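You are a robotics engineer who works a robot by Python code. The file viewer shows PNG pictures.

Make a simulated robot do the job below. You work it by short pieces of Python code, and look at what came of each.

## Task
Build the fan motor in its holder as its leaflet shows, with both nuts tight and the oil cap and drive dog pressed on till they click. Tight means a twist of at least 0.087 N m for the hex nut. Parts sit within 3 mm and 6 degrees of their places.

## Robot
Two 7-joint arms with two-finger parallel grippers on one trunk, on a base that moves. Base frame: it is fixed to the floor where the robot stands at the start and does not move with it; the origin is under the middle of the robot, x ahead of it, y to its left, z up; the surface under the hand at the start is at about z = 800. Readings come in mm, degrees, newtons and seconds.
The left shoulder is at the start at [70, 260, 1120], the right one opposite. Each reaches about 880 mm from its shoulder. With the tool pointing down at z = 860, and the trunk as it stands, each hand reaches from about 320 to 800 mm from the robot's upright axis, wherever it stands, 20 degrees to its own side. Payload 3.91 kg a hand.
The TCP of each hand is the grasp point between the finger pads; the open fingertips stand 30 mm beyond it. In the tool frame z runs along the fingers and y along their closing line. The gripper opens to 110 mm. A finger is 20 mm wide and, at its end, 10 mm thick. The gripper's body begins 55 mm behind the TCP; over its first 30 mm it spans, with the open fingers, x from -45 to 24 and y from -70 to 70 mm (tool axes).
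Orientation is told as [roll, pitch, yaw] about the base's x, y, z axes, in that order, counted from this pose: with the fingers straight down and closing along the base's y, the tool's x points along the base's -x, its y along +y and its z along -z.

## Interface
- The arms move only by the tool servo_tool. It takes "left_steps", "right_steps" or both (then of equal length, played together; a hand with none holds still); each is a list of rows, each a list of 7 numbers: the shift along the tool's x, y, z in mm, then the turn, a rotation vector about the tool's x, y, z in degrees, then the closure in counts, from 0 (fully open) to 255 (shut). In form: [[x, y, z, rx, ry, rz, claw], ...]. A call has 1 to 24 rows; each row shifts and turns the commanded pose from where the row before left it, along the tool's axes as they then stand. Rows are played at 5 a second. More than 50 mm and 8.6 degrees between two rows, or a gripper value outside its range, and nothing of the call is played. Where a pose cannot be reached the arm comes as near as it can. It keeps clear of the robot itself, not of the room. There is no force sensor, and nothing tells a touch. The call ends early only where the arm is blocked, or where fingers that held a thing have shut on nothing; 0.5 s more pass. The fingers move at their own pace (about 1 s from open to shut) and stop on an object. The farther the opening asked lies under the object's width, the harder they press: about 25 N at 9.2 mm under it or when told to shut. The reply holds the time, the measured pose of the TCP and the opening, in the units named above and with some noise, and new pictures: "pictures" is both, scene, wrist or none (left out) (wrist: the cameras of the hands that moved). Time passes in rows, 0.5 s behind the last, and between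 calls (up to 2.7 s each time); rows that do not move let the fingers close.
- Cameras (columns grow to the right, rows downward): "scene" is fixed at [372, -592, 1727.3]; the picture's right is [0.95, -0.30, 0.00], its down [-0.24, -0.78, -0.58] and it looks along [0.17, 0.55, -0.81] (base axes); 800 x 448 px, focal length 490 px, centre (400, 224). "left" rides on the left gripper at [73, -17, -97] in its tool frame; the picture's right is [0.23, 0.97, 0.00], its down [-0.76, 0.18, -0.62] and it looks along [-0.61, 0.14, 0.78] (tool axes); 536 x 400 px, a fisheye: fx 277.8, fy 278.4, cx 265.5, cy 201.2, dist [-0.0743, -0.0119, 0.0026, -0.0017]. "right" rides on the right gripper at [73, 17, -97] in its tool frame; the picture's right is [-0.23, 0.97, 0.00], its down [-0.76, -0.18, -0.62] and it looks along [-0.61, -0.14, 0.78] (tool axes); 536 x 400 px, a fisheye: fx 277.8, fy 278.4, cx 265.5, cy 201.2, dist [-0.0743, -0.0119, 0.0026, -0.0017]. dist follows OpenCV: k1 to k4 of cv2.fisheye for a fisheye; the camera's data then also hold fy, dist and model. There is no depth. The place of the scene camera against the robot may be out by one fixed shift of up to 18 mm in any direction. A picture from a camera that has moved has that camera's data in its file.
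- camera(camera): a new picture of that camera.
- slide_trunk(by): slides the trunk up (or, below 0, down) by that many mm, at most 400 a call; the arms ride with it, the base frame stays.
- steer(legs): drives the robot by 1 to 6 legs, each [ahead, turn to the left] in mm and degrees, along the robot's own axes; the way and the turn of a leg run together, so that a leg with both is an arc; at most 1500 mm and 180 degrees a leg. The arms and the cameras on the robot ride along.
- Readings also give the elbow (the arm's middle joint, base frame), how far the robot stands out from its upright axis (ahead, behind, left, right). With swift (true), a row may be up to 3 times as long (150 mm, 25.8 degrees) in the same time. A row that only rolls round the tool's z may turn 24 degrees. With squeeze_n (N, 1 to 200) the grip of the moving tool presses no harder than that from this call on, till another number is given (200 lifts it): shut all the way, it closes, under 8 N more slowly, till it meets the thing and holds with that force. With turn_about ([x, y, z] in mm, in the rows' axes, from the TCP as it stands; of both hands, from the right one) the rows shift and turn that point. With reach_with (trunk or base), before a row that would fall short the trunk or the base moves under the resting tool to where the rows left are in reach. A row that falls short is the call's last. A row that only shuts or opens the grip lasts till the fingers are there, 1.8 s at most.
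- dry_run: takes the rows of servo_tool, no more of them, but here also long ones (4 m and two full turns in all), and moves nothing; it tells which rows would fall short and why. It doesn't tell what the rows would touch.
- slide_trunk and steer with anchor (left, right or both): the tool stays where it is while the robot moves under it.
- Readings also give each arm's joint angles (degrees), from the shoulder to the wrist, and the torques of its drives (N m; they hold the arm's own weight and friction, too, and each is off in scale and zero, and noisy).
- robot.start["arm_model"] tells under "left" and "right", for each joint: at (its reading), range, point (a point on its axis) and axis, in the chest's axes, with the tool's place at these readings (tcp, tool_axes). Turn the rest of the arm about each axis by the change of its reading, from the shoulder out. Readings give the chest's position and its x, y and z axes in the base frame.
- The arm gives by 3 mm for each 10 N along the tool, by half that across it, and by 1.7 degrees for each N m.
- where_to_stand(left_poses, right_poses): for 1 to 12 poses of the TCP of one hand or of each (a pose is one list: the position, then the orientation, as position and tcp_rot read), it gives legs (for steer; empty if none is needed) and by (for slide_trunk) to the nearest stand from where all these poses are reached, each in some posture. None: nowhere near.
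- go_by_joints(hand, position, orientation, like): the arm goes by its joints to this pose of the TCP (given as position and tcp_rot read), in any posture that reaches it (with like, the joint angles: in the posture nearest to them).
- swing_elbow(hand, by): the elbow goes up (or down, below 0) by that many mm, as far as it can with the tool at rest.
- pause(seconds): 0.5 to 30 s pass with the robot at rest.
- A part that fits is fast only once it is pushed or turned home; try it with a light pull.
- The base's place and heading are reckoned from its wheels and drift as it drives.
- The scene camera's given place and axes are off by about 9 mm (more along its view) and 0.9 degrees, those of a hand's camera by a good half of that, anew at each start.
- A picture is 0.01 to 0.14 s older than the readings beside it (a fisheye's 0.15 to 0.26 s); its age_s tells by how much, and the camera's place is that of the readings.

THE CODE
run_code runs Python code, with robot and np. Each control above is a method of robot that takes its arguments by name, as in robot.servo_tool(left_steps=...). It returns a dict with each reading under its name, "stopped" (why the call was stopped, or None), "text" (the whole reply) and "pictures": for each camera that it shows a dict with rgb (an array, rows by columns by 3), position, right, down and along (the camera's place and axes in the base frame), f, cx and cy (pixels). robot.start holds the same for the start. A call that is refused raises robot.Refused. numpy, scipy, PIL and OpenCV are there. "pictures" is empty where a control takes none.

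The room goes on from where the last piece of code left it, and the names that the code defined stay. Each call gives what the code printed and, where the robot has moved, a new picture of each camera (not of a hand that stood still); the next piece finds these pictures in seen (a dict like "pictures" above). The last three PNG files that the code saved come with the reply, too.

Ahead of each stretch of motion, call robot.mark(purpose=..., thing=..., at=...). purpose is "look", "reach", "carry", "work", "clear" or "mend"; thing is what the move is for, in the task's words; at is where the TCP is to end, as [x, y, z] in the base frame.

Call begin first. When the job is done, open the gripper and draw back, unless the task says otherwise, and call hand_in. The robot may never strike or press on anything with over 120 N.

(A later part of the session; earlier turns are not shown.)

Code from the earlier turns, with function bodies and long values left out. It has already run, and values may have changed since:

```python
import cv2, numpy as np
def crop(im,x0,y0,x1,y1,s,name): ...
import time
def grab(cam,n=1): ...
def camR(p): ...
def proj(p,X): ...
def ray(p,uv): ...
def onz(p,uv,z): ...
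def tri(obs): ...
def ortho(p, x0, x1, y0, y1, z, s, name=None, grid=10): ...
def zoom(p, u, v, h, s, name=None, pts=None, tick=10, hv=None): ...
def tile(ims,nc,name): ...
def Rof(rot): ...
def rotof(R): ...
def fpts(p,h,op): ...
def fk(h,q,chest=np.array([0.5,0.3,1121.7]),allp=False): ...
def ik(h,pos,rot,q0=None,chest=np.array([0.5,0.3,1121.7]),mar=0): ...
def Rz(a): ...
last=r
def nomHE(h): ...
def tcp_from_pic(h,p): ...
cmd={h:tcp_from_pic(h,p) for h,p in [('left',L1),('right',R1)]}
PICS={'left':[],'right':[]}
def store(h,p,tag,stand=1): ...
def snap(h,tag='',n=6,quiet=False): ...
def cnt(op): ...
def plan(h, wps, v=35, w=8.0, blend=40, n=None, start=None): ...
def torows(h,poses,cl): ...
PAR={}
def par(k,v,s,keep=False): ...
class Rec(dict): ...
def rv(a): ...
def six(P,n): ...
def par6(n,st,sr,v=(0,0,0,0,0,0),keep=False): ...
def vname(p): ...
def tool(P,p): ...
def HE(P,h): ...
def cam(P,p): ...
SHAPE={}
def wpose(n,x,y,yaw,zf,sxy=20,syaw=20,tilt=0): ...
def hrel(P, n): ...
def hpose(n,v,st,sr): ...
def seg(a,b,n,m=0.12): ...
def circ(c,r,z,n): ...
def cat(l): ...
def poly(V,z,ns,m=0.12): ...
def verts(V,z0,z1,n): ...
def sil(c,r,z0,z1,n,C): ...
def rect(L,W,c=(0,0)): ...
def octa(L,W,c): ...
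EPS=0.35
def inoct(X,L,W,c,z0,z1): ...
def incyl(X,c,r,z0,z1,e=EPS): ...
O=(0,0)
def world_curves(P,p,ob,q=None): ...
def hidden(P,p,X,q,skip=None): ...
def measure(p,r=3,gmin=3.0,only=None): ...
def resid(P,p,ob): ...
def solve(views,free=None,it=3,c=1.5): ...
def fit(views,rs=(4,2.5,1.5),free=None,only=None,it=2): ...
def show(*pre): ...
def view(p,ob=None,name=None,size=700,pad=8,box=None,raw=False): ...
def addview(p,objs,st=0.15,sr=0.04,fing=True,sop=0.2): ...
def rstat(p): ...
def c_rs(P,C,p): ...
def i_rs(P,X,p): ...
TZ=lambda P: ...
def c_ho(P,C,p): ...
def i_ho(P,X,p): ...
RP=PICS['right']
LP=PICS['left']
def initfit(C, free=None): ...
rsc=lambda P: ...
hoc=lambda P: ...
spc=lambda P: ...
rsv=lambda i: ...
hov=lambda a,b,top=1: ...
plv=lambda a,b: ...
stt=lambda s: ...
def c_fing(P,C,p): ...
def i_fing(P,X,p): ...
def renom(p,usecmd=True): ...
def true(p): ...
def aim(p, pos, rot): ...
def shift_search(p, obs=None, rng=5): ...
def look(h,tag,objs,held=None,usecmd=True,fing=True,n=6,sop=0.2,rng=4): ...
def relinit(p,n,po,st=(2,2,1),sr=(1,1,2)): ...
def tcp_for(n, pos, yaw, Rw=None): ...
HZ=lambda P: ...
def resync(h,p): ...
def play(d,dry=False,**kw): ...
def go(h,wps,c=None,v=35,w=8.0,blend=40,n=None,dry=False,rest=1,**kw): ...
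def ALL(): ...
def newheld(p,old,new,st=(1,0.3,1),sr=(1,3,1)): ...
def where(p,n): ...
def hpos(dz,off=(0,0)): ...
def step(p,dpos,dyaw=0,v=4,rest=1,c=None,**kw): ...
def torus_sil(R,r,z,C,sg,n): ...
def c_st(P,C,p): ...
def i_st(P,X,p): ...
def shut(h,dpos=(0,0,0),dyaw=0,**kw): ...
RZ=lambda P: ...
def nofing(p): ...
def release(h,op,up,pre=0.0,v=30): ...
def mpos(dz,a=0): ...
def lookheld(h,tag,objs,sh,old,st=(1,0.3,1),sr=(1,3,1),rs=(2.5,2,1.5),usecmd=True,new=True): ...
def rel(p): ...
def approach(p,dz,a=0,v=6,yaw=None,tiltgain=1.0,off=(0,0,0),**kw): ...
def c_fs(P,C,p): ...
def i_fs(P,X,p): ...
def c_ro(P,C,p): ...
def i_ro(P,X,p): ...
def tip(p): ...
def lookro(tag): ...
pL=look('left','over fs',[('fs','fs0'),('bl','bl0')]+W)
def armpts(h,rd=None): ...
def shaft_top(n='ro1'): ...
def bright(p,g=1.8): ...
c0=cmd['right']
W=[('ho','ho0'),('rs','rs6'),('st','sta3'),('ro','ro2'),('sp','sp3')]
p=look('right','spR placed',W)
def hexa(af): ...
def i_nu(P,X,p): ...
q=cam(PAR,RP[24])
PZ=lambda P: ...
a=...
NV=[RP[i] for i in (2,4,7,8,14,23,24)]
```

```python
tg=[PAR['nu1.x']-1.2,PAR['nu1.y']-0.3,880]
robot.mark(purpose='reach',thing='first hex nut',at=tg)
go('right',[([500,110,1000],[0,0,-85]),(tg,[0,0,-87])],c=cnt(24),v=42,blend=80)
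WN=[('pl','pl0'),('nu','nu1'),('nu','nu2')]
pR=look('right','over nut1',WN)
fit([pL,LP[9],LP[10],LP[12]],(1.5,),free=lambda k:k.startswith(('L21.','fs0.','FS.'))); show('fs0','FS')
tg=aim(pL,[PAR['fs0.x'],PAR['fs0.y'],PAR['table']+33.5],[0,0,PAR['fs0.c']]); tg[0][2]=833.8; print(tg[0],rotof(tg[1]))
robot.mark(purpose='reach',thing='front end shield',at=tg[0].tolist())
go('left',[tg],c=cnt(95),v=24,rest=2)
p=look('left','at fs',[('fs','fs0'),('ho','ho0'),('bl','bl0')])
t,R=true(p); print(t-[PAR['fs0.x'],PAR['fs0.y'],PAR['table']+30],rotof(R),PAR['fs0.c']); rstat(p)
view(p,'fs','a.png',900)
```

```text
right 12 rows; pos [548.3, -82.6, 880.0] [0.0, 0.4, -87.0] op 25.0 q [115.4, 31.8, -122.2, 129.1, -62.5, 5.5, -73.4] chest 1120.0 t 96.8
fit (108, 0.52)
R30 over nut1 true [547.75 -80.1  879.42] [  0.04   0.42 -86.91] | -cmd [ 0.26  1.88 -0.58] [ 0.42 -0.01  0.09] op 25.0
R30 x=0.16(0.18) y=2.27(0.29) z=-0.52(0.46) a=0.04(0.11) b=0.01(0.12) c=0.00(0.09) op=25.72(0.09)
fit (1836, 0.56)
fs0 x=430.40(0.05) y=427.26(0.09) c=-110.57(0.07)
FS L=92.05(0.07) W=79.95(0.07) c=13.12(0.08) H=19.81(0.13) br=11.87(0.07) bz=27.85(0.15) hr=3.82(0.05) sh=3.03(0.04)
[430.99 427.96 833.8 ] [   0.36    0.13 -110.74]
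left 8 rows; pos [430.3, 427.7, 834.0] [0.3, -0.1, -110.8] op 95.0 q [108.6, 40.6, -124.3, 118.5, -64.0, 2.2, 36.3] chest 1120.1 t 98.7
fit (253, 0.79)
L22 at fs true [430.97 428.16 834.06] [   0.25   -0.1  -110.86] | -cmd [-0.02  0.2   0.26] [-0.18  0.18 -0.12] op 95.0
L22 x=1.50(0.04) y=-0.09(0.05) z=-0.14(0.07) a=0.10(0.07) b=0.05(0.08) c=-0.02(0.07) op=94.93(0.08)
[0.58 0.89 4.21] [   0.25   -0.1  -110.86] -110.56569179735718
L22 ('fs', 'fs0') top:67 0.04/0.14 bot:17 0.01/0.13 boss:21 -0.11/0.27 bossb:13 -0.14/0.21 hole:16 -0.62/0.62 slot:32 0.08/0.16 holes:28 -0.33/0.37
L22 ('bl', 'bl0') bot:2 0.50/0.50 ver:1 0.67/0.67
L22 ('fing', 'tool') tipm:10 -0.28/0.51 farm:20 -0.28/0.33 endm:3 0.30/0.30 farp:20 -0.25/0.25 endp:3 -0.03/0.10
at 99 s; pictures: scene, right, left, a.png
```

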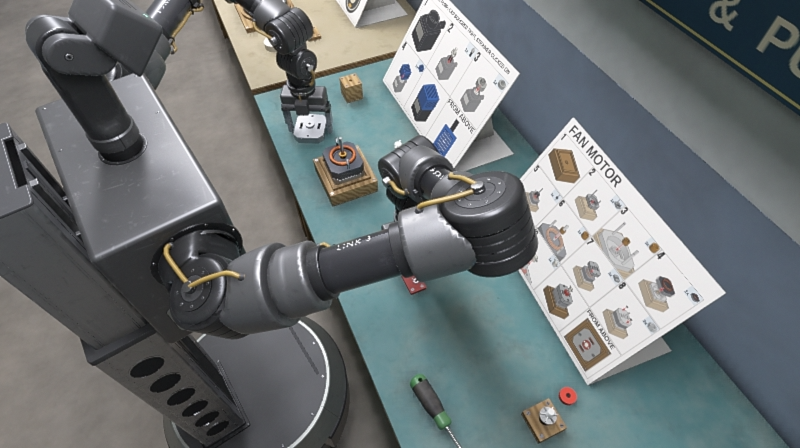

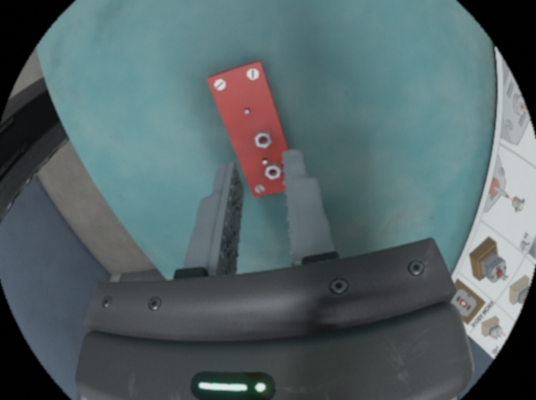

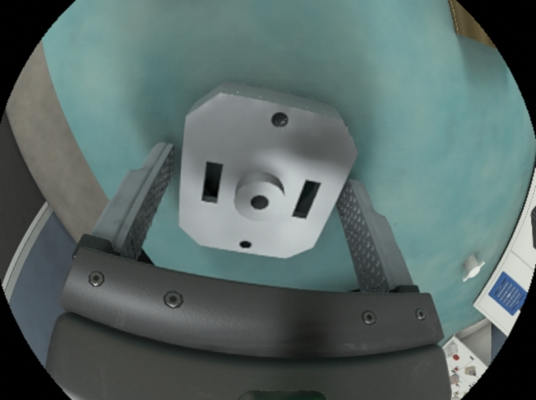

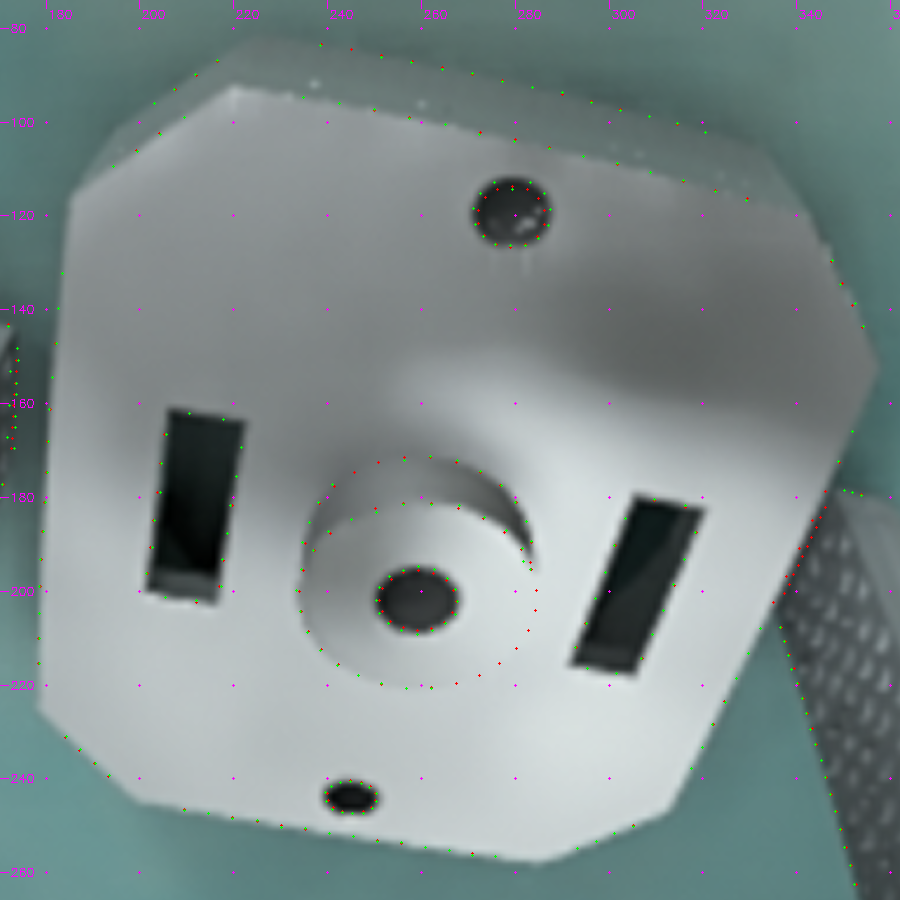

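```python
shut('left',[-0.45,-0.8,0],dyaw=0.25)
assert 76<last['left_opening']<82
hpose('fsH',[0,-0.15,-34.2,0,0,0],(1,.5,1),(1,1,1))
c0=cmd['left']; t=shaft_top('ro2')+[1.3,0,34.2+6]; R=Rof([0,0,-84.0])
robot.mark(purpose='carry',thing='front end shield',at=mpos(43.5+34.2).tolist())
go('left',[(c0[0]+[0,0,30],c0[1])],v=15,rest=0)
assert 76<last['left_opening']<82
go('left',[(c0[0]+[8,-30,168],Rz(8)@c0[1]),(t+[0,0,16],R),(t,R)],blend=[85,22],v=34,rest=2)
p=lookheld('left','fs over shaft',W,'fs','fsH')
fit([p,LP[22],LP[21]],(1.5,),free=lambda k:k.startswith((vname(p)+'.','L22.','L21.','fs0.','FS.',p['held']+'.'))); show('FS',p['held']); rel(p); rstat(p)
view(p,['fs','ho'],'a.png',1100)
```

```text
left 2 rows; pos [429.6, 426.1, 833.1] [0.3, -0.1, -110.4] op 79.7 q [108.5, 40.5, -124.1, 118.6, -64.1, 2.1, 37.0] chest 1120.1 t 99.9
left 5 rows; pos [430.5, 428.0, 865.2] [0.3, -0.1, -110.4] op 79.7 q [112.2, 41.3, -122.5, 120.0, -66.5, 5.7, 37.8] chest 1120.1 t 101.2
left 13 rows; pos [480.2, 223.3, 982.3] [-0.2, 0.0, -84.0] op 79.7 q [121.6, 12.8, -107.1, 114.0, -68.4, 24.3, 90.1] chest 1119.3 t 103.9
fit (128, 0.65)
L23 fs over shaft true [479.16 224.65 982.45] [ -0.19  -0.01 -83.96] | -cmd [-1.26  1.02 -0.94] [-0.03  0.19  0.04] op 79.7
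L23 x=-0.02(0.22) y=0.25(0.18) z=-0.74(0.29) a=0.01(0.07) b=0.04(0.09) c=0.07(0.07) op=79.70(0.00)
fit (329, 0.8)
fs_L23 x=-0.10(0.06) y=-0.09(0.04) z=-33.86(0.08) a=-0.21(0.13) b=-0.05(0.09) c=-0.22(0.09)
L23 x=-0.02(0.22) y=0.26(0.18) z=-0.75(0.29) a=0.01(0.07) b=0.04(0.09) c=0.07(0.07) op=79.70(0.00)
L23 part vs motor [  1.42   1.13 108.88] [-0.1   0.39  0.13] tq [19.5, -0.84, 8.36, -2.35, 0.07, -0.33, -0.08]
fit (946, 0.65)
FS L=91.98(0.07) W=79.84(0.06) c=13.09(0.06) H=19.59(0.16) br=11.89(0.03) bz=27.74(0.18) hr=4.10(0.04) sh=3.21(0.03)
fs_L23 x=-0.18(0.07) y=-0.12(0.04) z=-33.56(0.19) a=-0.25(0.12) b=-0.12(0.10) c=-0.24(0.08)
L23 part vs motor [  1.39   1.22 109.16] [-0.18  0.42  0.12] tq [19.5, -0.84, 8.36, -2.35, 0.07, -0.33, -0.08]
L23 ('ho', 'ho0') top:32 0.14/0.25 bot:16 -0.14/0.18 ver:10 0.18/0.23 rim:3 -0.23/0.23 out:8 -0.05/0.16 scr:20 0.07/0.30
L23 ('rs', 'rs6') stud:4 0.02/0.05 stop:4 -0.05/0.35
L23 ('st', 'sta3') top:22 -0.02/0.19 bot:4 0.22/0.22 holes:6 -0.57/0.57
L23 ('fs', 'fs_L23') top:69 0.04/0.19 bot:16 -0.07/0.10 boss:26 -0.05/0.21 bossb:13 0.26/0.28 hole:16 -0.25/0.25 slot:32 -0.10/0.25 holes:28 -0.27/0.31
at 104 s; pictures: scene, left, a.png
```

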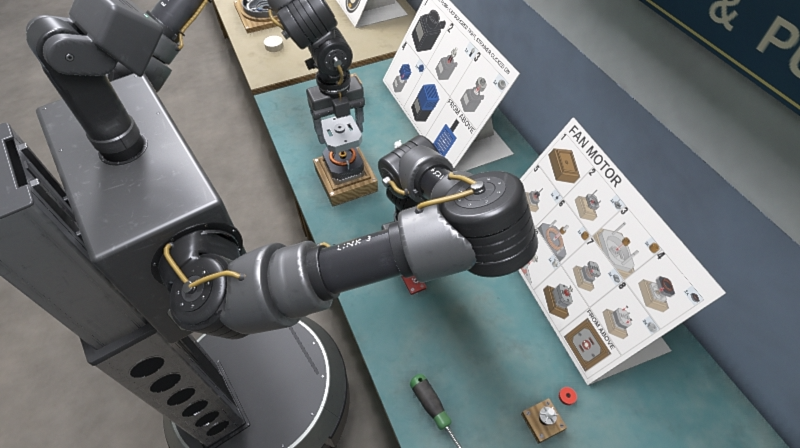

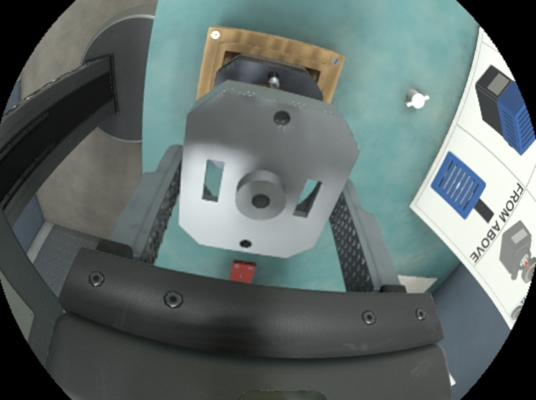

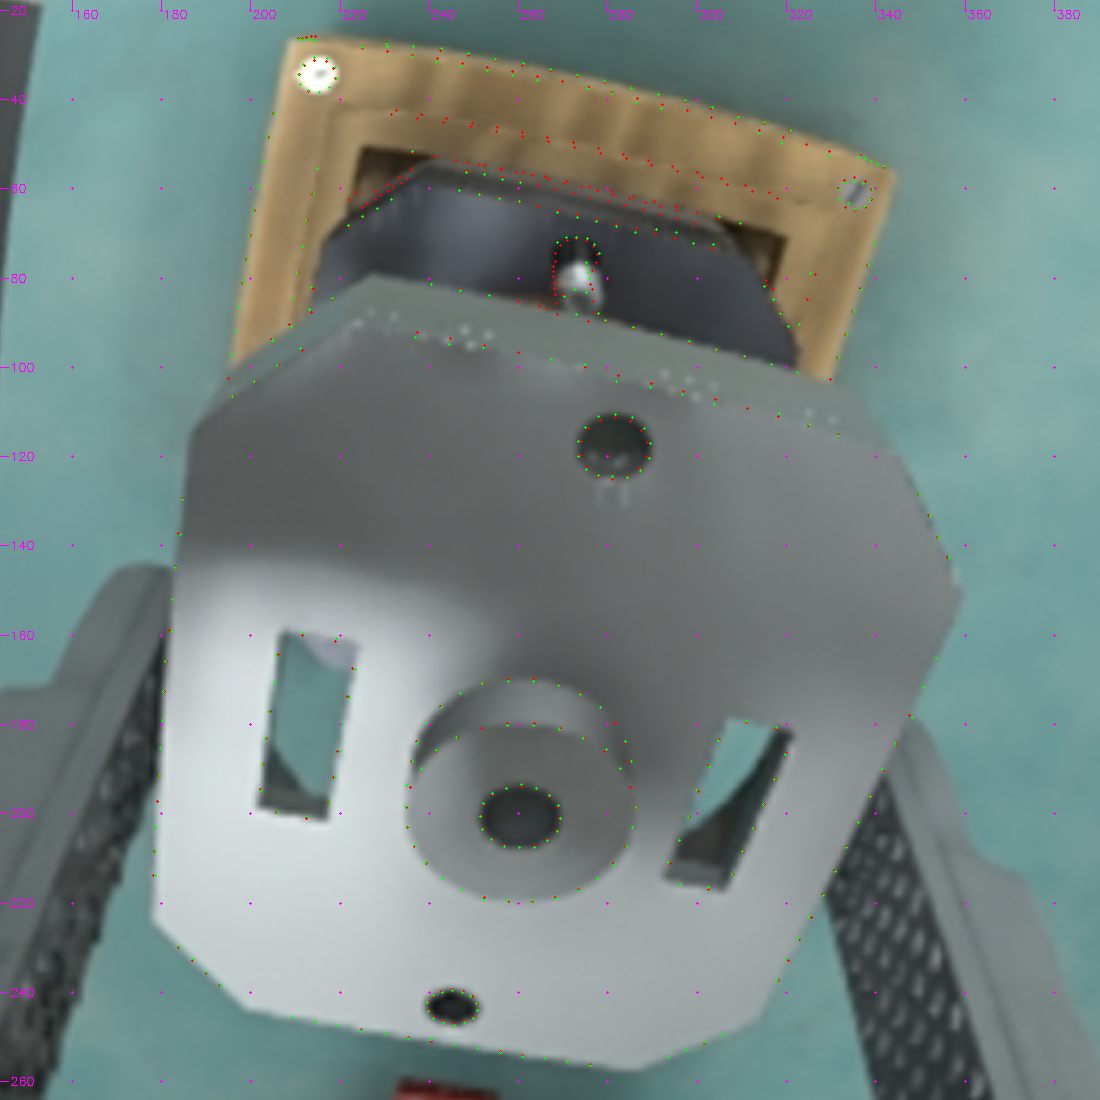

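```python
def lookfs(tag,new=False):
    q=lookheld('left',tag,W,'fs',LP[-1]['held'],new=new); print('fs at',where(q,q['held'])[0]); return q
w=where(p,p['held'])[0]
c0=cmd['left']
go('left',[(c0[0]+[478.8-w[0]-0.15,223.9-w[1],-(109.1-95.5)],rv([0.1,-0.25,0])@c0[1])],v=5,rest=2)
p=lookfs('fs at shaft')
```

```text
left 7 rows; pos [480.1, 223.2, 969.1] [-0.3, 0.0, -84.1] op 79.7 q [120.1, 12.5, -107.6, 114.4, -68.1, 22.5, 90.5] chest 1119.3 t 105.4
fit (135, 0.67)
L24 fs at shaft true [479.88 224.01 969.73] [ -0.14  -0.01 -84.14] | -cmd [-0.28  1.29 -0.07] [-0.12  0.39 -0.14] op 79.7
L24 x=0.83(0.20) y=0.78(0.17) z=0.17(0.27) a=0.06(0.08) b=-0.09(0.09) c=-0.02(0.07) op=79.70(0.00)
fit (334, 0.72)
fs_L23 x=-0.18(0.07) y=-0.12(0.04) z=-33.56(0.19) a=-0.25(0.12) b=-0.12(0.10) c=-0.24(0.08)
L24 x=0.83(0.20) y=0.78(0.17) z=0.16(0.27) a=0.06(0.08) b=-0.10(0.09) c=-0.02(0.07) op=79.70(0.00)
L24 part vs motor [ 2.14  0.58 96.45] [-0.17  0.37 -0.06] tq [20.12, -0.92, 8.67, -2.57, 0.07, -0.3, -0.08]
fs at [479.66 224.17 936.15]
at 105 s; pictures: scene, left
```

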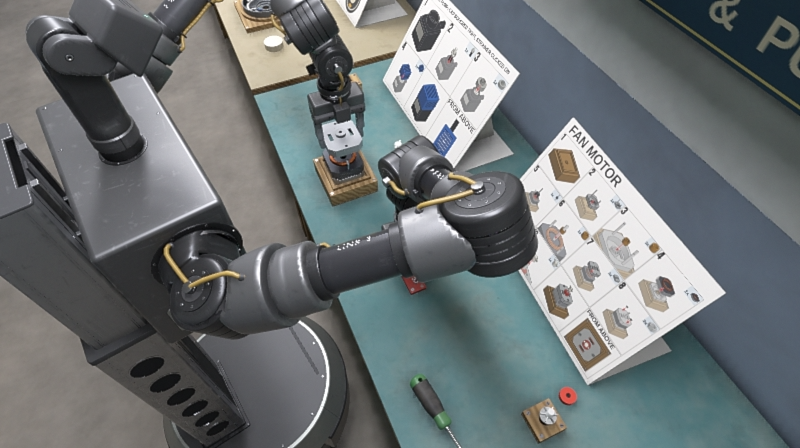

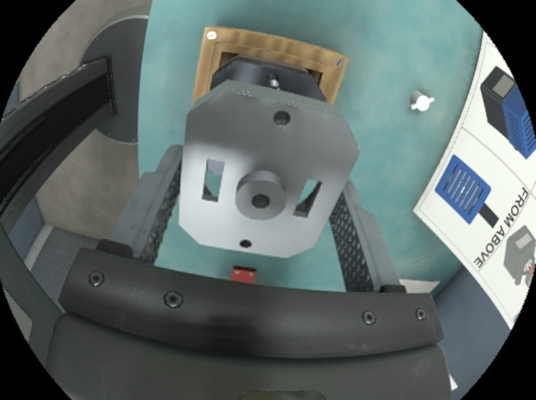

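```python
c0=cmd['left']; a=c0[0]+[-0.8,-0.25,0]
play({'left':([(a+[0,0,-z],c0[1]) for z in (0.7,2,4,6,8,9.5,10,10)],None)})
p=lookfs('fs on shaft',new=True)
```

```text
left 8 rows; pos [478.9, 222.2, 960.0] [-0.3, 0.0, -84.1] op 79.7 q [118.9, 12.3, -107.9, 114.8, -67.8, 21.1, 90.9] chest 1119.3 t 107.1
fit (140, 0.63)
L25 fs on shaft true [478.89 223.23 959.3 ] [ -0.16  -0.05 -84.17] | -cmd [-0.46  0.76 -0.49] [-0.17  0.4  -0.17] op 79.7
L25 x=0.47(0.18) y=0.43(0.15) z=-0.29(0.24) a=0.01(0.08) b=-0.06(0.08) c=-0.02(0.07) op=79.70(0.00)
fit (339, 0.72)
fs_L25 x=-0.20(0.06) y=-0.12(0.04) z=-33.55(0.07) a=-0.29(0.12) b=-0.11(0.09) c=-0.28(0.08)
L25 x=0.48(0.18) y=0.45(0.15) z=-0.26(0.24) a=0.01(0.08) b=-0.06(0.08) c=-0.02(0.07) op=79.70(0.00)
L25 part vs motor [ 1.15 -0.21 86.09] [-0.2   0.43 -0.13] tq [20.89, -0.7, 8.76, -2.27, 0.11, -0.29, -0.07]
fs at [478.67 223.39 925.79]
at 107 s; pictures: scene, left
```

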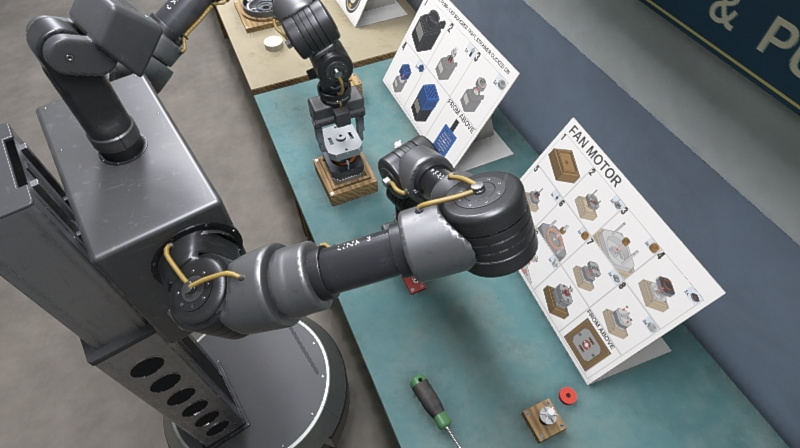

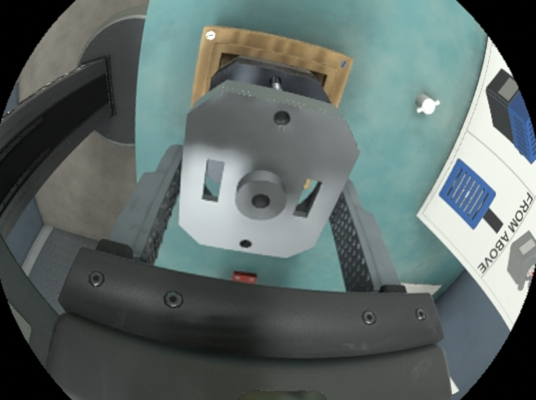

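```python
step(p,[-0.35,0.6,-12.5],dyaw=0.35,v=4,rest=2)
p=lookfs('fs at studs',new=True)
view(bright(p,1.3),None,'a.png',1000,box=(268,130,95))
```

```text
left 8 rows; pos [478.1, 223.3, 946.5] [0.1, -0.1, -83.8] op 79.7 q [117.4, 12.5, -108.4, 115.5, -67.4, 18.9, 91.6] chest 1119.3 t 108.8
fit (148, 0.87)
L26 fs at studs true [478.27 224.41 947.42] [  0.08  -0.13 -83.83] | -cmd [-0.74  1.34  0.13] [-0.22  0.16 -0.18] op 79.7
L26 x=1.00(0.14) y=0.67(0.14) z=0.44(0.20) a=0.01(0.08) b=0.03(0.08) c=0.04(0.07) op=79.70(0.00)
fit (332, 0.76)
fs_L26 x=-0.20(0.06) y=-0.12(0.04) z=-33.58(0.07) a=-0.26(0.12) b=-0.14(0.09) c=-0.25(0.08)
L26 x=0.99(0.14) y=0.69(0.14) z=0.44(0.20) a=0.00(0.08) b=0.02(0.08) c=0.03(0.07) op=79.70(0.00)
L26 part vs motor [ 0.64  0.94 74.14] [-0.29  0.15  0.23] tq [20.28, -0.99, 8.79, -2.38, 0.01, -0.27, -0.08]
fs at [478.16 224.54 913.84]
at 109 s; pictures: scene, left, a.png
```

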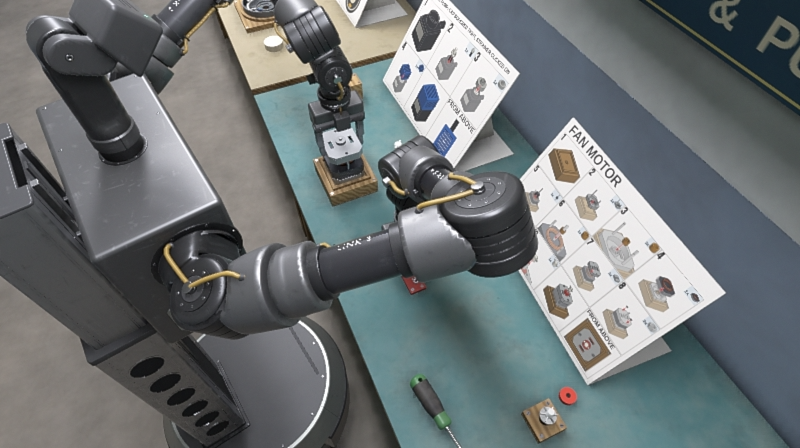

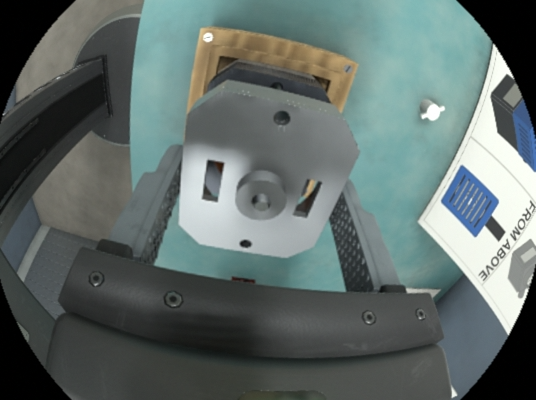

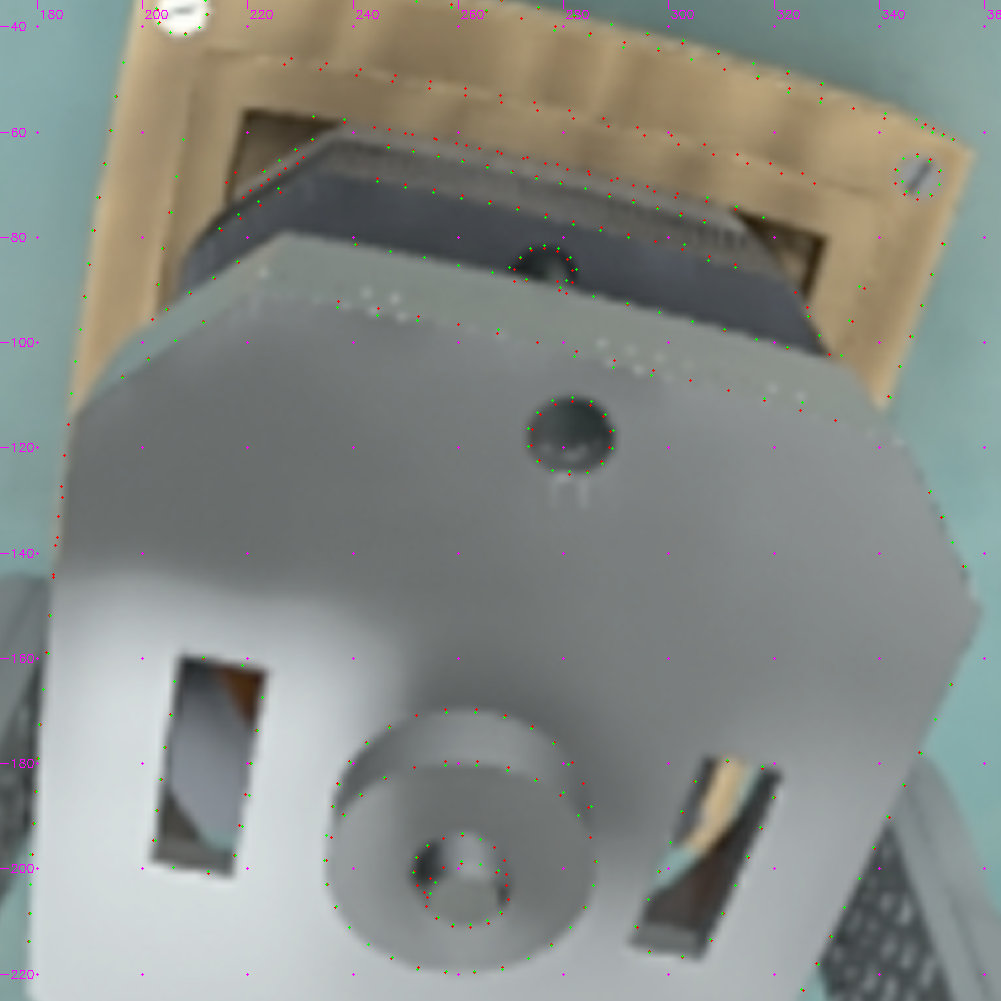

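```python
c0=cmd['left']; a=c0[0]+[0.1,-0.3,0]
play({'left':([(a+[0,0,-z],c0[1]) for z in (0.7,2,4,6,7.5,8)],None)})
p=lookfs('fs on studs',new=True)
z=where(p,p['held'])[0][2]-mpos(0)[2]
if z<67.5 and last['left_joint torques'][0]>19:
    step(p,[0,0,-21.5],v=5,rest=2)
    p=lookfs('fs down',new=True)
view(bright(p,1.3),None,'a.png',1000,box=(268,150,120))
```

```text
left 6 rows; pos [479.9, 222.9, 939.2] [0.1, -0.1, -83.7] op 79.7 q [116.5, 12.3, -108.8, 115.3, -67.3, 18.0, 91.6] chest 1119.3 t 110.1
fit (147, 0.64)
L27 fs on studs true [478.73 224.17 940.53] [  0.17  -0.19 -83.81] | -cmd [-0.38  1.4   1.23] [-0.27  0.06 -0.16] op 79.7
L27 x=0.46(0.13) y=0.70(0.12) z=0.80(0.21) a=-0.03(0.07) b=-0.05(0.07) c=-0.02(0.06) op=79.70(0.00)
fit (338, 0.71)
fs_L27 x=-0.20(0.06) y=-0.12(0.04) z=-33.58(0.07) a=-0.31(0.12) b=-0.14(0.09) c=-0.28(0.08)
L27 x=0.47(0.13) y=0.71(0.12) z=0.86(0.21) a=-0.03(0.07) b=-0.04(0.07) c=-0.01(0.06) op=79.70(0.00)
L27 part vs motor [ 1.19  0.66 67.31] [-0.35  0.12  0.24] tq [20.34, -0.66, 8.5, -2.26, 0.1, -0.43, -0.04]
fs at [478.71 224.26 907.  ]
left 9 rows; pos [478.8, 222.5, 917.2] [0.2, -0.1, -83.7] op 79.7 q [113.9, 11.9, -109.9, 115.4, -66.8, 14.8, 91.7] chest 1119.3 t 112.0
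fit (168, 0.78)
L28 fs down true [479.01 224.02 917.76] [  0.05  -0.15 -83.83] | -cmd [-0.1   1.25 -0.03] [-0.25  0.18 -0.18] op 79.7
L28 x=1.09(0.06) y=0.95(0.09) z=0.10(0.13) a=-0.03(0.07) b=0.18(0.05) c=-0.02(0.06) op=79.70(0.00)
fit (328, 0.76)
fs_L28 x=-0.16(0.08) y=-0.11(0.04) z=-33.63(0.08) a=-0.14(0.13) b=0.02(0.11) c=-0.09(0.10)
L28 x=1.10(0.06) y=0.97(0.09) z=0.10(0.13) a=-0.04(0.07) b=0.19(0.05) c=-0.02(0.06) op=79.70(0.00)
L28 part vs motor [ 1.41  0.49 44.42] [-0.15  0.09  0.41] tq [20.77, -0.89, 8.81, -1.5, 0.21, -0.43, -0.08]
fs at [478.94 224.09 884.12]
at 112 s; pictures: scene, left, a.png
```

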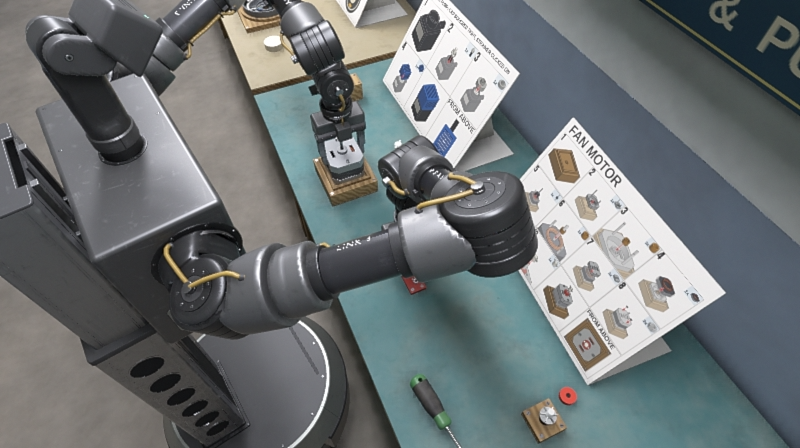

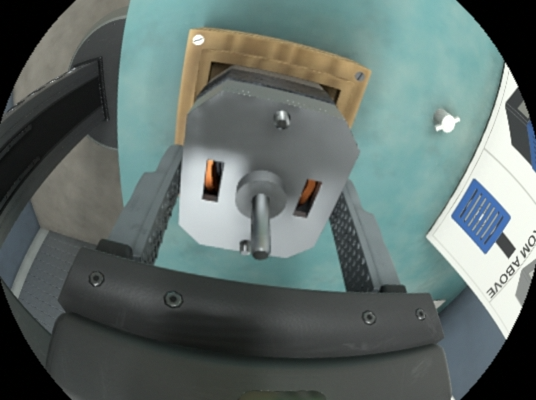

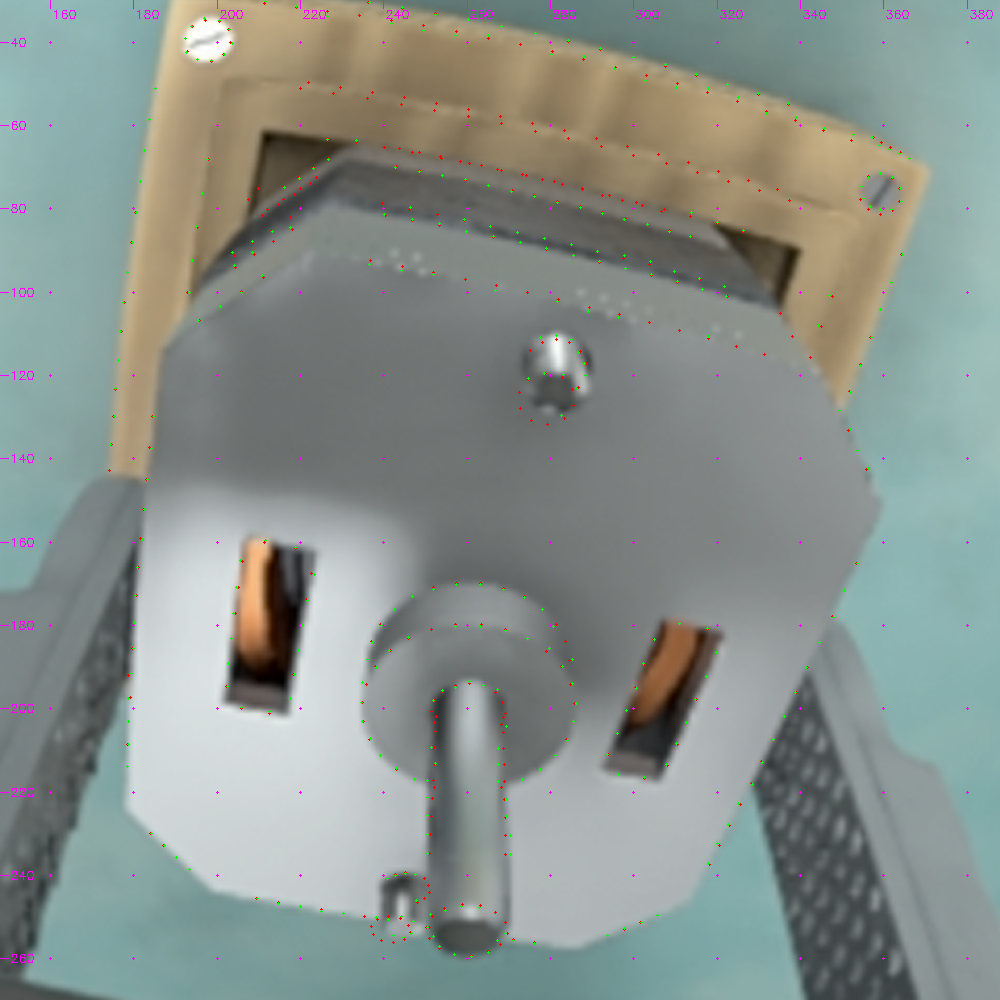

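```python
step(p,[-0.1,0,-2.2],v=2,rest=1)
p=lookfs('fs seated',new=True)
robot.mark(purpose='clear',thing='front end shield',at=(cmd['left'][0]+[0,0,70]).tolist())
release('left',96,70)
wpose('rs7',478.5,224.1,-84.0,RZ,sxy=0.7,syaw=0.7)
wpose('sta4',PAR['sta3.x'],PAR['sta3.y'],PAR['sta3.c'],lambda P:RZ(P)+P['RS.H']+P['sta1.z'],sxy=0.7,syaw=0.7)
wpose('ro3',478.8,224.2,0,lambda P:RZ(P)+P['ro1.z'],sxy=0.7,syaw=0,tilt=0.4)
wpose('fs1',478.9,224.1,-83.9,lambda P:RZ(P)+P['fs1.z'],sxy=1,syaw=1); par('fs1.z',43.7,1)
W=[('ho','ho0'),('rs','rs7'),('st','sta4'),('ro','ro3'),('fs','fs1')]; RSN='rs7'
p=look('left','fs placed',W)
fit([p],(2,1.5),free=lambda k:k.startswith((vname(p)+'.','rs7.','sta4.','ro3.','fs1.'))); show('rs7','sta4','ro3','fs1',vname(p)); rstat(p)
view(p,'fs','a.png',1100)
```

```text
left 4 rows; pos [478.5, 222.5, 917.1] [0.3, 0.1, -83.8] op 79.7 q [113.9, 11.9, -109.9, 115.6, -66.8, 14.7, 91.8] chest 1119.4 t 112.9
fit (167, 0.77)
L29 fs seated true [478.59 223.94 917.54] [  0.21  -0.07 -83.87] | -cmd [-0.41  1.17  1.95] [-0.15  0.03 -0.22] op 79.7
L29 x=0.93(0.06) y=0.84(0.09) z=0.67(0.13) a=-0.04(0.07) b=0.10(0.05) c=-0.00(0.06) op=79.70(0.00)
fit (330, 0.71)
fs_L29 x=-0.14(0.08) y=-0.09(0.04) z=-33.64(0.08) a=-0.12(0.13) b=-0.10(0.11) c=-0.11(0.10)
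L29 x=0.98(0.06) y=0.85(0.09) z=0.69(0.13) a=-0.04(0.07) b=0.13(0.05) c=-0.00(0.06) op=79.70(0.00)
L29 part vs motor [ 1.13  0.45 44.22] [-0.16 -0.09  0.34] tq [18.88, -0.59, 8.2, -0.84, 0.18, -0.24, -0.04]
fs at [478.65 224.05 883.92]
left 7 rows; pos [477.5, 223.3, 987.3] [0.3, 0.1, -83.9] op 95.8 q [121.6, 13.1, -106.2, 114.7, -68.9, 24.1, 90.9] chest 1121.1 t 114.9
fit (321, 0.78)
L30 fs placed true [478.61 223.66 981.83] [  0.16  -0.09 -83.87] | -cmd [-0.4   0.89 -3.76] [-0.17  0.08 -0.22] op 95.8
L30 x=1.69(0.09) y=0.50(0.11) z=-4.46(0.12) a=-0.03(0.06) b=0.15(0.05) c=0.02(0.06) op=95.84(0.06)
fit (303, 0.69)
rs7 x=478.42(0.29) y=223.48(0.24) c=-83.72(0.36)
sta4 x=478.26(0.70) y=224.91(0.19) c=-83.99(0.49)
ro3 x=478.89(0.39) y=224.25(0.46) c=0.00(0.00) a=0.10(0.31) b=-0.30(0.29)
fs1 x=478.43(0.14) y=223.98(0.17) c=-83.84(0.15) z=44.71(0.30)
L30 x=1.18(0.26) y=0.23(0.24) z=-3.91(0.25) a=0.02(0.09) b=-0.00(0.09) c=-0.00(0.06) op=95.84(0.06)
L30 ('ho', 'ho0') top:27 -0.23/0.25 ver:10 0.13/0.22 rim:4 -0.32/0.32 out:6 -0.41/0.41 scr:27 -0.20/0.28
L30 ('rs', 'rs7') stop:10 0.42/0.42
L30 ('st', 'sta4') bot:14 0.01/0.05
L30 ('ro', 'ro3') shaft:10 0.18/0.21 tip:10 -0.04/0.26
L30 ('fs', 'fs1') top:54 0.02/0.11 boss:8 -0.23/0.31 bossb:9 0.00/0.09 hole:5 -0.09/0.09 slot:32 0.08/0.21 holes:13 -0.03/0.43
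L30 ('fing', 'tool') tipm:10 0.26/0.26 farm:19 -0.19/0.19 endm:3 0.11/0.11 tipp:10 0.15/0.15 farp:20 -0.16/0.16 endp:2 0.70/0.70
at 115 s; pictures: scene, left, a.png
```

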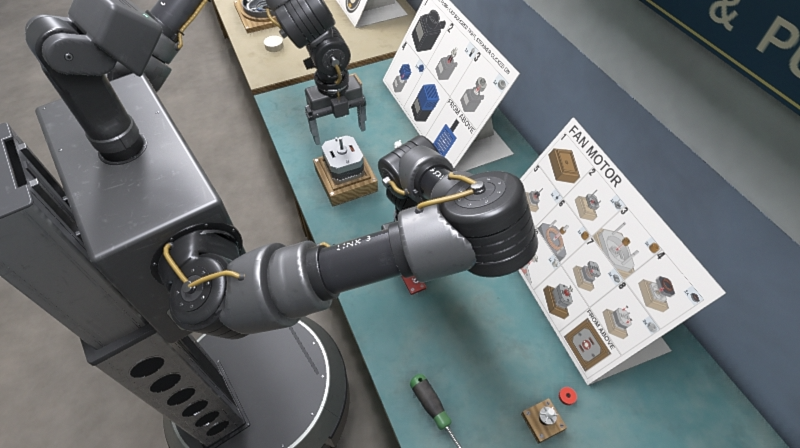

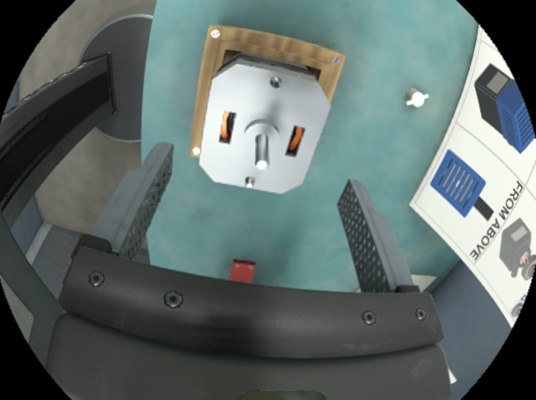

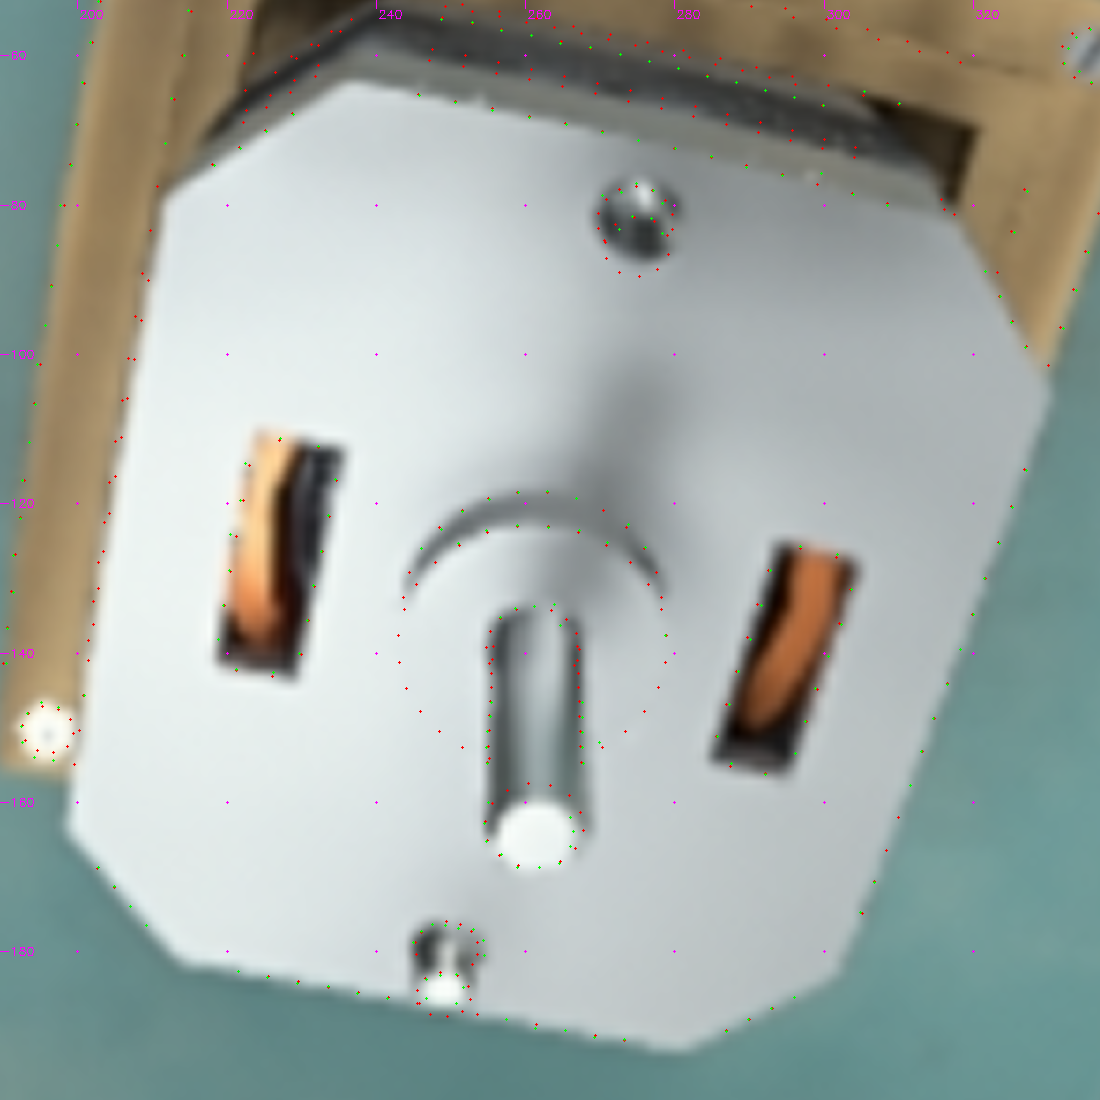

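```python
def fake(h,pos,yaw):
    q=dict(PICS[h][-1]); q['t']=np.array(pos,float); q['R']=Rof([0,0,yaw]); return cam(PAR,q)
for pos,yaw in [((645,420,990),-75),((630,420,960),-60),((620,430,980),-60),((600,440,1000),-65),((640,400,1000),-80),((640,400,970),-60)]:
    q=fake('left',pos,yaw); print(pos,yaw,proj(q,[mpos(70,-38.5),mpos(70,38.5),mpos(104)]).round(0).tolist(),np.linalg.norm(q['position']-mpos(70)).round())
par('RS.tr',3,0.3); par('RS.tz',58,2); par('RS.fr',2.0,0.3); par('RS.ch',0.9,0.2); par('RS.sx',38.5,0.3,keep=True); par('RS.sr',2.5,0.3)
def c_rs(P,C,p):
    g=lambda k:P['RS.'+k]; V=octa(g('L'),g('W'),g('c'))
    return dict(top=poly(V,g('H'),[14,4]),bot=poly(V,0,[14,4]),rec=circ(O,g('r'),g('H'),48),boss=circ(O,g('br'),g('bz'),24),cb=circ(O,g('cr'),g('bz'),20),hole=circ(O,g('hr'),g('cz'),12),
      slot=cat([poly(rect(g('sl'),g('sw'),(0,s*g('sy'))),g('fl'),[6,2]) for s in(-1,1)]),
      stud=cat([sil((s*g('sx'),0),g('sr'),g('H')+3,55,10,C) for s in(-1,1)]),stop=cat([circ((s*g('sx'),0),g('fr'),g('sz'),10) for s in(-1,1)]),
      thr=cat([sil((s*g('sx'),0),g('tr'),60,g('sz')-1.5,6,C) for s in(-1,1)]))
def i_rs(P,X,p):
    g=lambda k:P['RS.'+k]; Y=np.abs(X); Y[...,2]=X[...,2]
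    return (inoct(X,g('L'),g('W'),g('c'),0,g('H'))&~incyl(X,O,g('r'),g('fl'),99,-EPS))|(incyl(X,O,g('br'),0,g('bz'))&~incyl(X,O,g('cr'),g('cz'),99,-EPS))|incyl(Y,(g('sx'),0),g('fr'),0,g('sz'))|incyl(Y,(g('sx'),0),g('sr'),0,60)|incyl(Y,(g('sx'),0),g('tr'),58,g('sz')-0.9)
SHAPE['rs']=(c_rs,i_rs)
for q in ALL():
    if q['stand']==1 and q['i']>1: par(vname(q)+'.z',0,1.5,keep=True)
t=time.time(); fit(ALL(),(2,1.5)); print(time.time()-t)
show('heleft','heright','fleft','fright','table','ho0','rs2','RS','ST','FS','RO','NU','rs3','rs4','rs5','rs6','rs7','fs1','ro1','ro3','sta1','nu1','nu2')
tile([view(RP[9],box=(228,172,22)),view(LP[6],box=(305,160,22)),view(LP[29],box=(281,122,18)),view(LP[29],box=(245,247,18)),view(LP[30],box=(275,83,12)),view(LP[30],box=(249,182,12))],3,'a.png')
```

```text
(645, 420, 990) -75 [[53.0, 204.0], [63.0, 248.0], [46.0, 248.0]] 344.0
(630, 420, 960) -60 [[24.0, 182.0], [26.0, 228.0], [11.0, 230.0]] 308.0
(620, 430, 980) -60 [[39.0, 182.0], [38.0, 226.0], [24.0, 227.0]] 323.0
(600, 440, 1000) -65 [[67.0, 201.0], [67.0, 241.0], [55.0, 243.0]] 342.0
(640, 400, 1000) -80 [[68.0, 200.0], [79.0, 247.0], [62.0, 246.0]] 336.0
(640, 400, 970) -60 [[25.0, 157.0], [25.0, 208.0], [9.0, 206.0]] 300.0
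fit (19038, 0.59)
43.629526138305664
heleft x=5.62(0.17) y=-0.28(0.12) z=1.95(0.18) a=-0.73(0.04) b=-0.03(0.06) c=-0.27(0.04)
heright x=5.96(0.17) y=3.32(0.12) z=-2.98(0.18) a=0.04(0.05) b=-0.35(0.06) c=-0.32(0.05)
fleft =-0.09(0.07)
fright =0.04(0.08)
table =799.63(0.28)
ho0 x=478.49(0.12) y=224.48(0.14) c=-83.35(0.03)
rs2 x=478.62(0.13) y=224.39(0.14) c=-84.32(0.07) a=0.00(0.09) b=0.00(0.10) z=0.50(0.14)
RS L=92.21(0.06) W=80.06(0.06) c=13.07(0.03) H=19.27(0.11) r=33.47(0.02) fl=4.10(0.12) br=12.03(0.03) bz=12.54(0.12) cr=9.34(0.04) cz=7.24(0.13) hr=4.23(0.03) sl=23.75(0.05) sw=7.91(0.02) sy=23.99(0.02) sx=38.97(0.02) sr=2.64(0.01) sz=71.52(0.14) tr=3.06(0.02) tz=58.00(0.00) fr=2.05(0.02) ch=0.90(0.00)
ST L=91.84(0.06) W=79.86(0.06) c=13.00(0.03) H=23.27(0.13) z0=8.61(0.19) hr=3.45(0.02) R=26.00(0.12) r=4.20(0.17) zc=4.00(0.38)
FS L=92.19(0.06) W=79.95(0.05) c=13.05(0.03) H=19.83(0.10) br=11.90(0.02) bz=27.96(0.11) hr=4.13(0.02) sh=3.29(0.02)
RO r=20.80(0.08) H=26.18(0.19) sr=3.74(0.02) top=85.33(0.15) low=50.00(2.00) rt=20.40(0.30) c=0.68(0.10)
NU af=10.41(0.10) H=4.84(0.18) h=2.96(0.06)
rs3 x=477.96(0.13) y=224.16(0.14) c=-83.96(0.07)
rs4 x=478.01(0.14) y=223.99(0.15) c=-84.08(0.13)
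rs5 x=478.19(0.19) y=223.64(0.16) c=-83.75(0.22)
rs6 x=477.55(0.15) y=223.72(0.15) c=-84.16(0.11)
rs7 x=478.53(0.24) y=224.26(0.26) c=-84.28(0.27)
fs1 x=478.36(0.18) y=223.84(0.21) c=-83.87(0.16) z=43.90(0.34)
ro1 x=478.76(0.19) y=224.38(0.23) c=0.00(0.00) a=0.52(0.20) b=0.04(0.15) z=18.02(0.29)
ro3 x=478.78(0.40) y=224.28(0.47) c=0.00(0.00) a=0.06(0.32) b=-0.28(0.29)
sta1 x=477.94(0.13) y=225.03(0.14) c=-83.64(0.09) z=1.02(0.20)
nu1 x=548.37(0.19) y=-82.20(0.23) c=-84.74(2.17)
nu2 x=550.86(0.20) y=-108.40(0.25) c=9.84(1.58)
at 115 s; pictures: none, as the robot has not moved
```

```python
par('RS.sx',39,0.02)
tile([view(RP[9],box=(228,172,22),size=480),view(LP[6],box=(305,160,22),size=480),view(LP[29],box=(281,122,18),size=480),view(LP[29],box=(245,247,18),size=480),view(LP[30],box=(275,83,12),size=480),view(LP[30],box=(249,182,12),size=480)],3,'b.png')
wp=[([540,305,1003],[0,0,-74]),([632,425,972],[0,0,-63])]
robot.mark(purpose='clear',thing='front end shield',at=wp[-1][0])
go('left',wp,c=cnt(36),v=38,blend=70)
tg=aim(pR,[PAR['nu1.x'],PAR['nu1.y'],PZ(PAR)+30+4],[0,0,-85.5]); tg[0][1]+=0.8; print(tg[0],rotof(tg[1]))
robot.mark(purpose='reach',thing='first hex nut',at=(tg[0]-[0,0,3]).tolist())
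go('right',[tg],c=cnt(20),v=14,rest=2)
p=look('right','at nut1',WN)
fit([p,pR,RP[24],RP[23]],(2,1.5),free=lambda k:k.startswith((vname(p)+'.','R30.','nu1.','nu2.','NU.'))); show('nu1','nu2','NU',vname(p))
t,R=true(p); print(t-[PAR['nu1.x'],PAR['nu1.y'],PZ(PAR)+30],rotof(R),last['right_joint torques'])
pL=look('left','parked',W+[('bl','bl0')])
tile([view(p,box=(262,160,45)),view(pL,'fs')],2,'a.png')
```

```text
left 10 rows; pos [631.3, 423.5, 971.1] [-0.4, 0.1, -63.0] op 36.1 q [116.0, 12.0, -131.0, 63.2, -70.1, 38.4, 58.6] chest 1121.3 t 117.1
[548.44 -82.41 842.15] [ -0.04  -0.4  -85.58]
right 7 rows; pos [548.6, -84.0, 842.3] [-0.2, -0.2, -85.7] op 19.9 q [109.9, 30.9, -123.7, 126.9, -61.7, 0.7, -76.1] chest 1121.3 t 118.6
fit (118, 0.36)
R31 at nut1 true [549.29 -83.09 840.88] [ -0.24  -0.21 -85.79] | -cmd [ 0.86 -0.68 -1.27] [ 0.18  0.22 -0.21] op 19.9
R31 x=0.51(0.11) y=-0.13(0.25) z=-1.56(0.36) a=0.04(0.11) b=-0.04(0.12) c=-0.08(0.10) op=20.45(0.09)
fit (554, 0.45)
nu1 x=548.49(0.07) y=-82.18(0.09) c=-84.75(1.75)
nu2 x=550.92(0.08) y=-108.47(0.11) c=9.55(1.48)
NU af=10.54(0.08) H=4.71(0.15) h=2.99(0.05)
R31 x=0.62(0.13) y=0.12(0.29) z=-1.31(0.39) a=0.03(0.11) b=-0.03(0.12) c=-0.07(0.10) op=20.46(0.09)
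[ 0.91 -0.67  4.55] [ -0.25  -0.22 -85.78] [22.24, -0.73, 4.6, -0.51, 0.43, -0.26, -0.02]
fit (465, 0.64)
L31 parked true [630.65 425.4  972.7 ] [ -0.27   0.07 -62.98] | -cmd [-1.35  0.4   0.7 ] [-0.06  0.27  0.02] op 36.1
L31 x=-0.23(0.16) y=0.42(0.20) z=1.03(0.24) a=0.03(0.06) b=0.03(0.06) c=0.11(0.03) op=36.27(0.07)
at 119 s; pictures: scene, right, left, b.png, a.png
```

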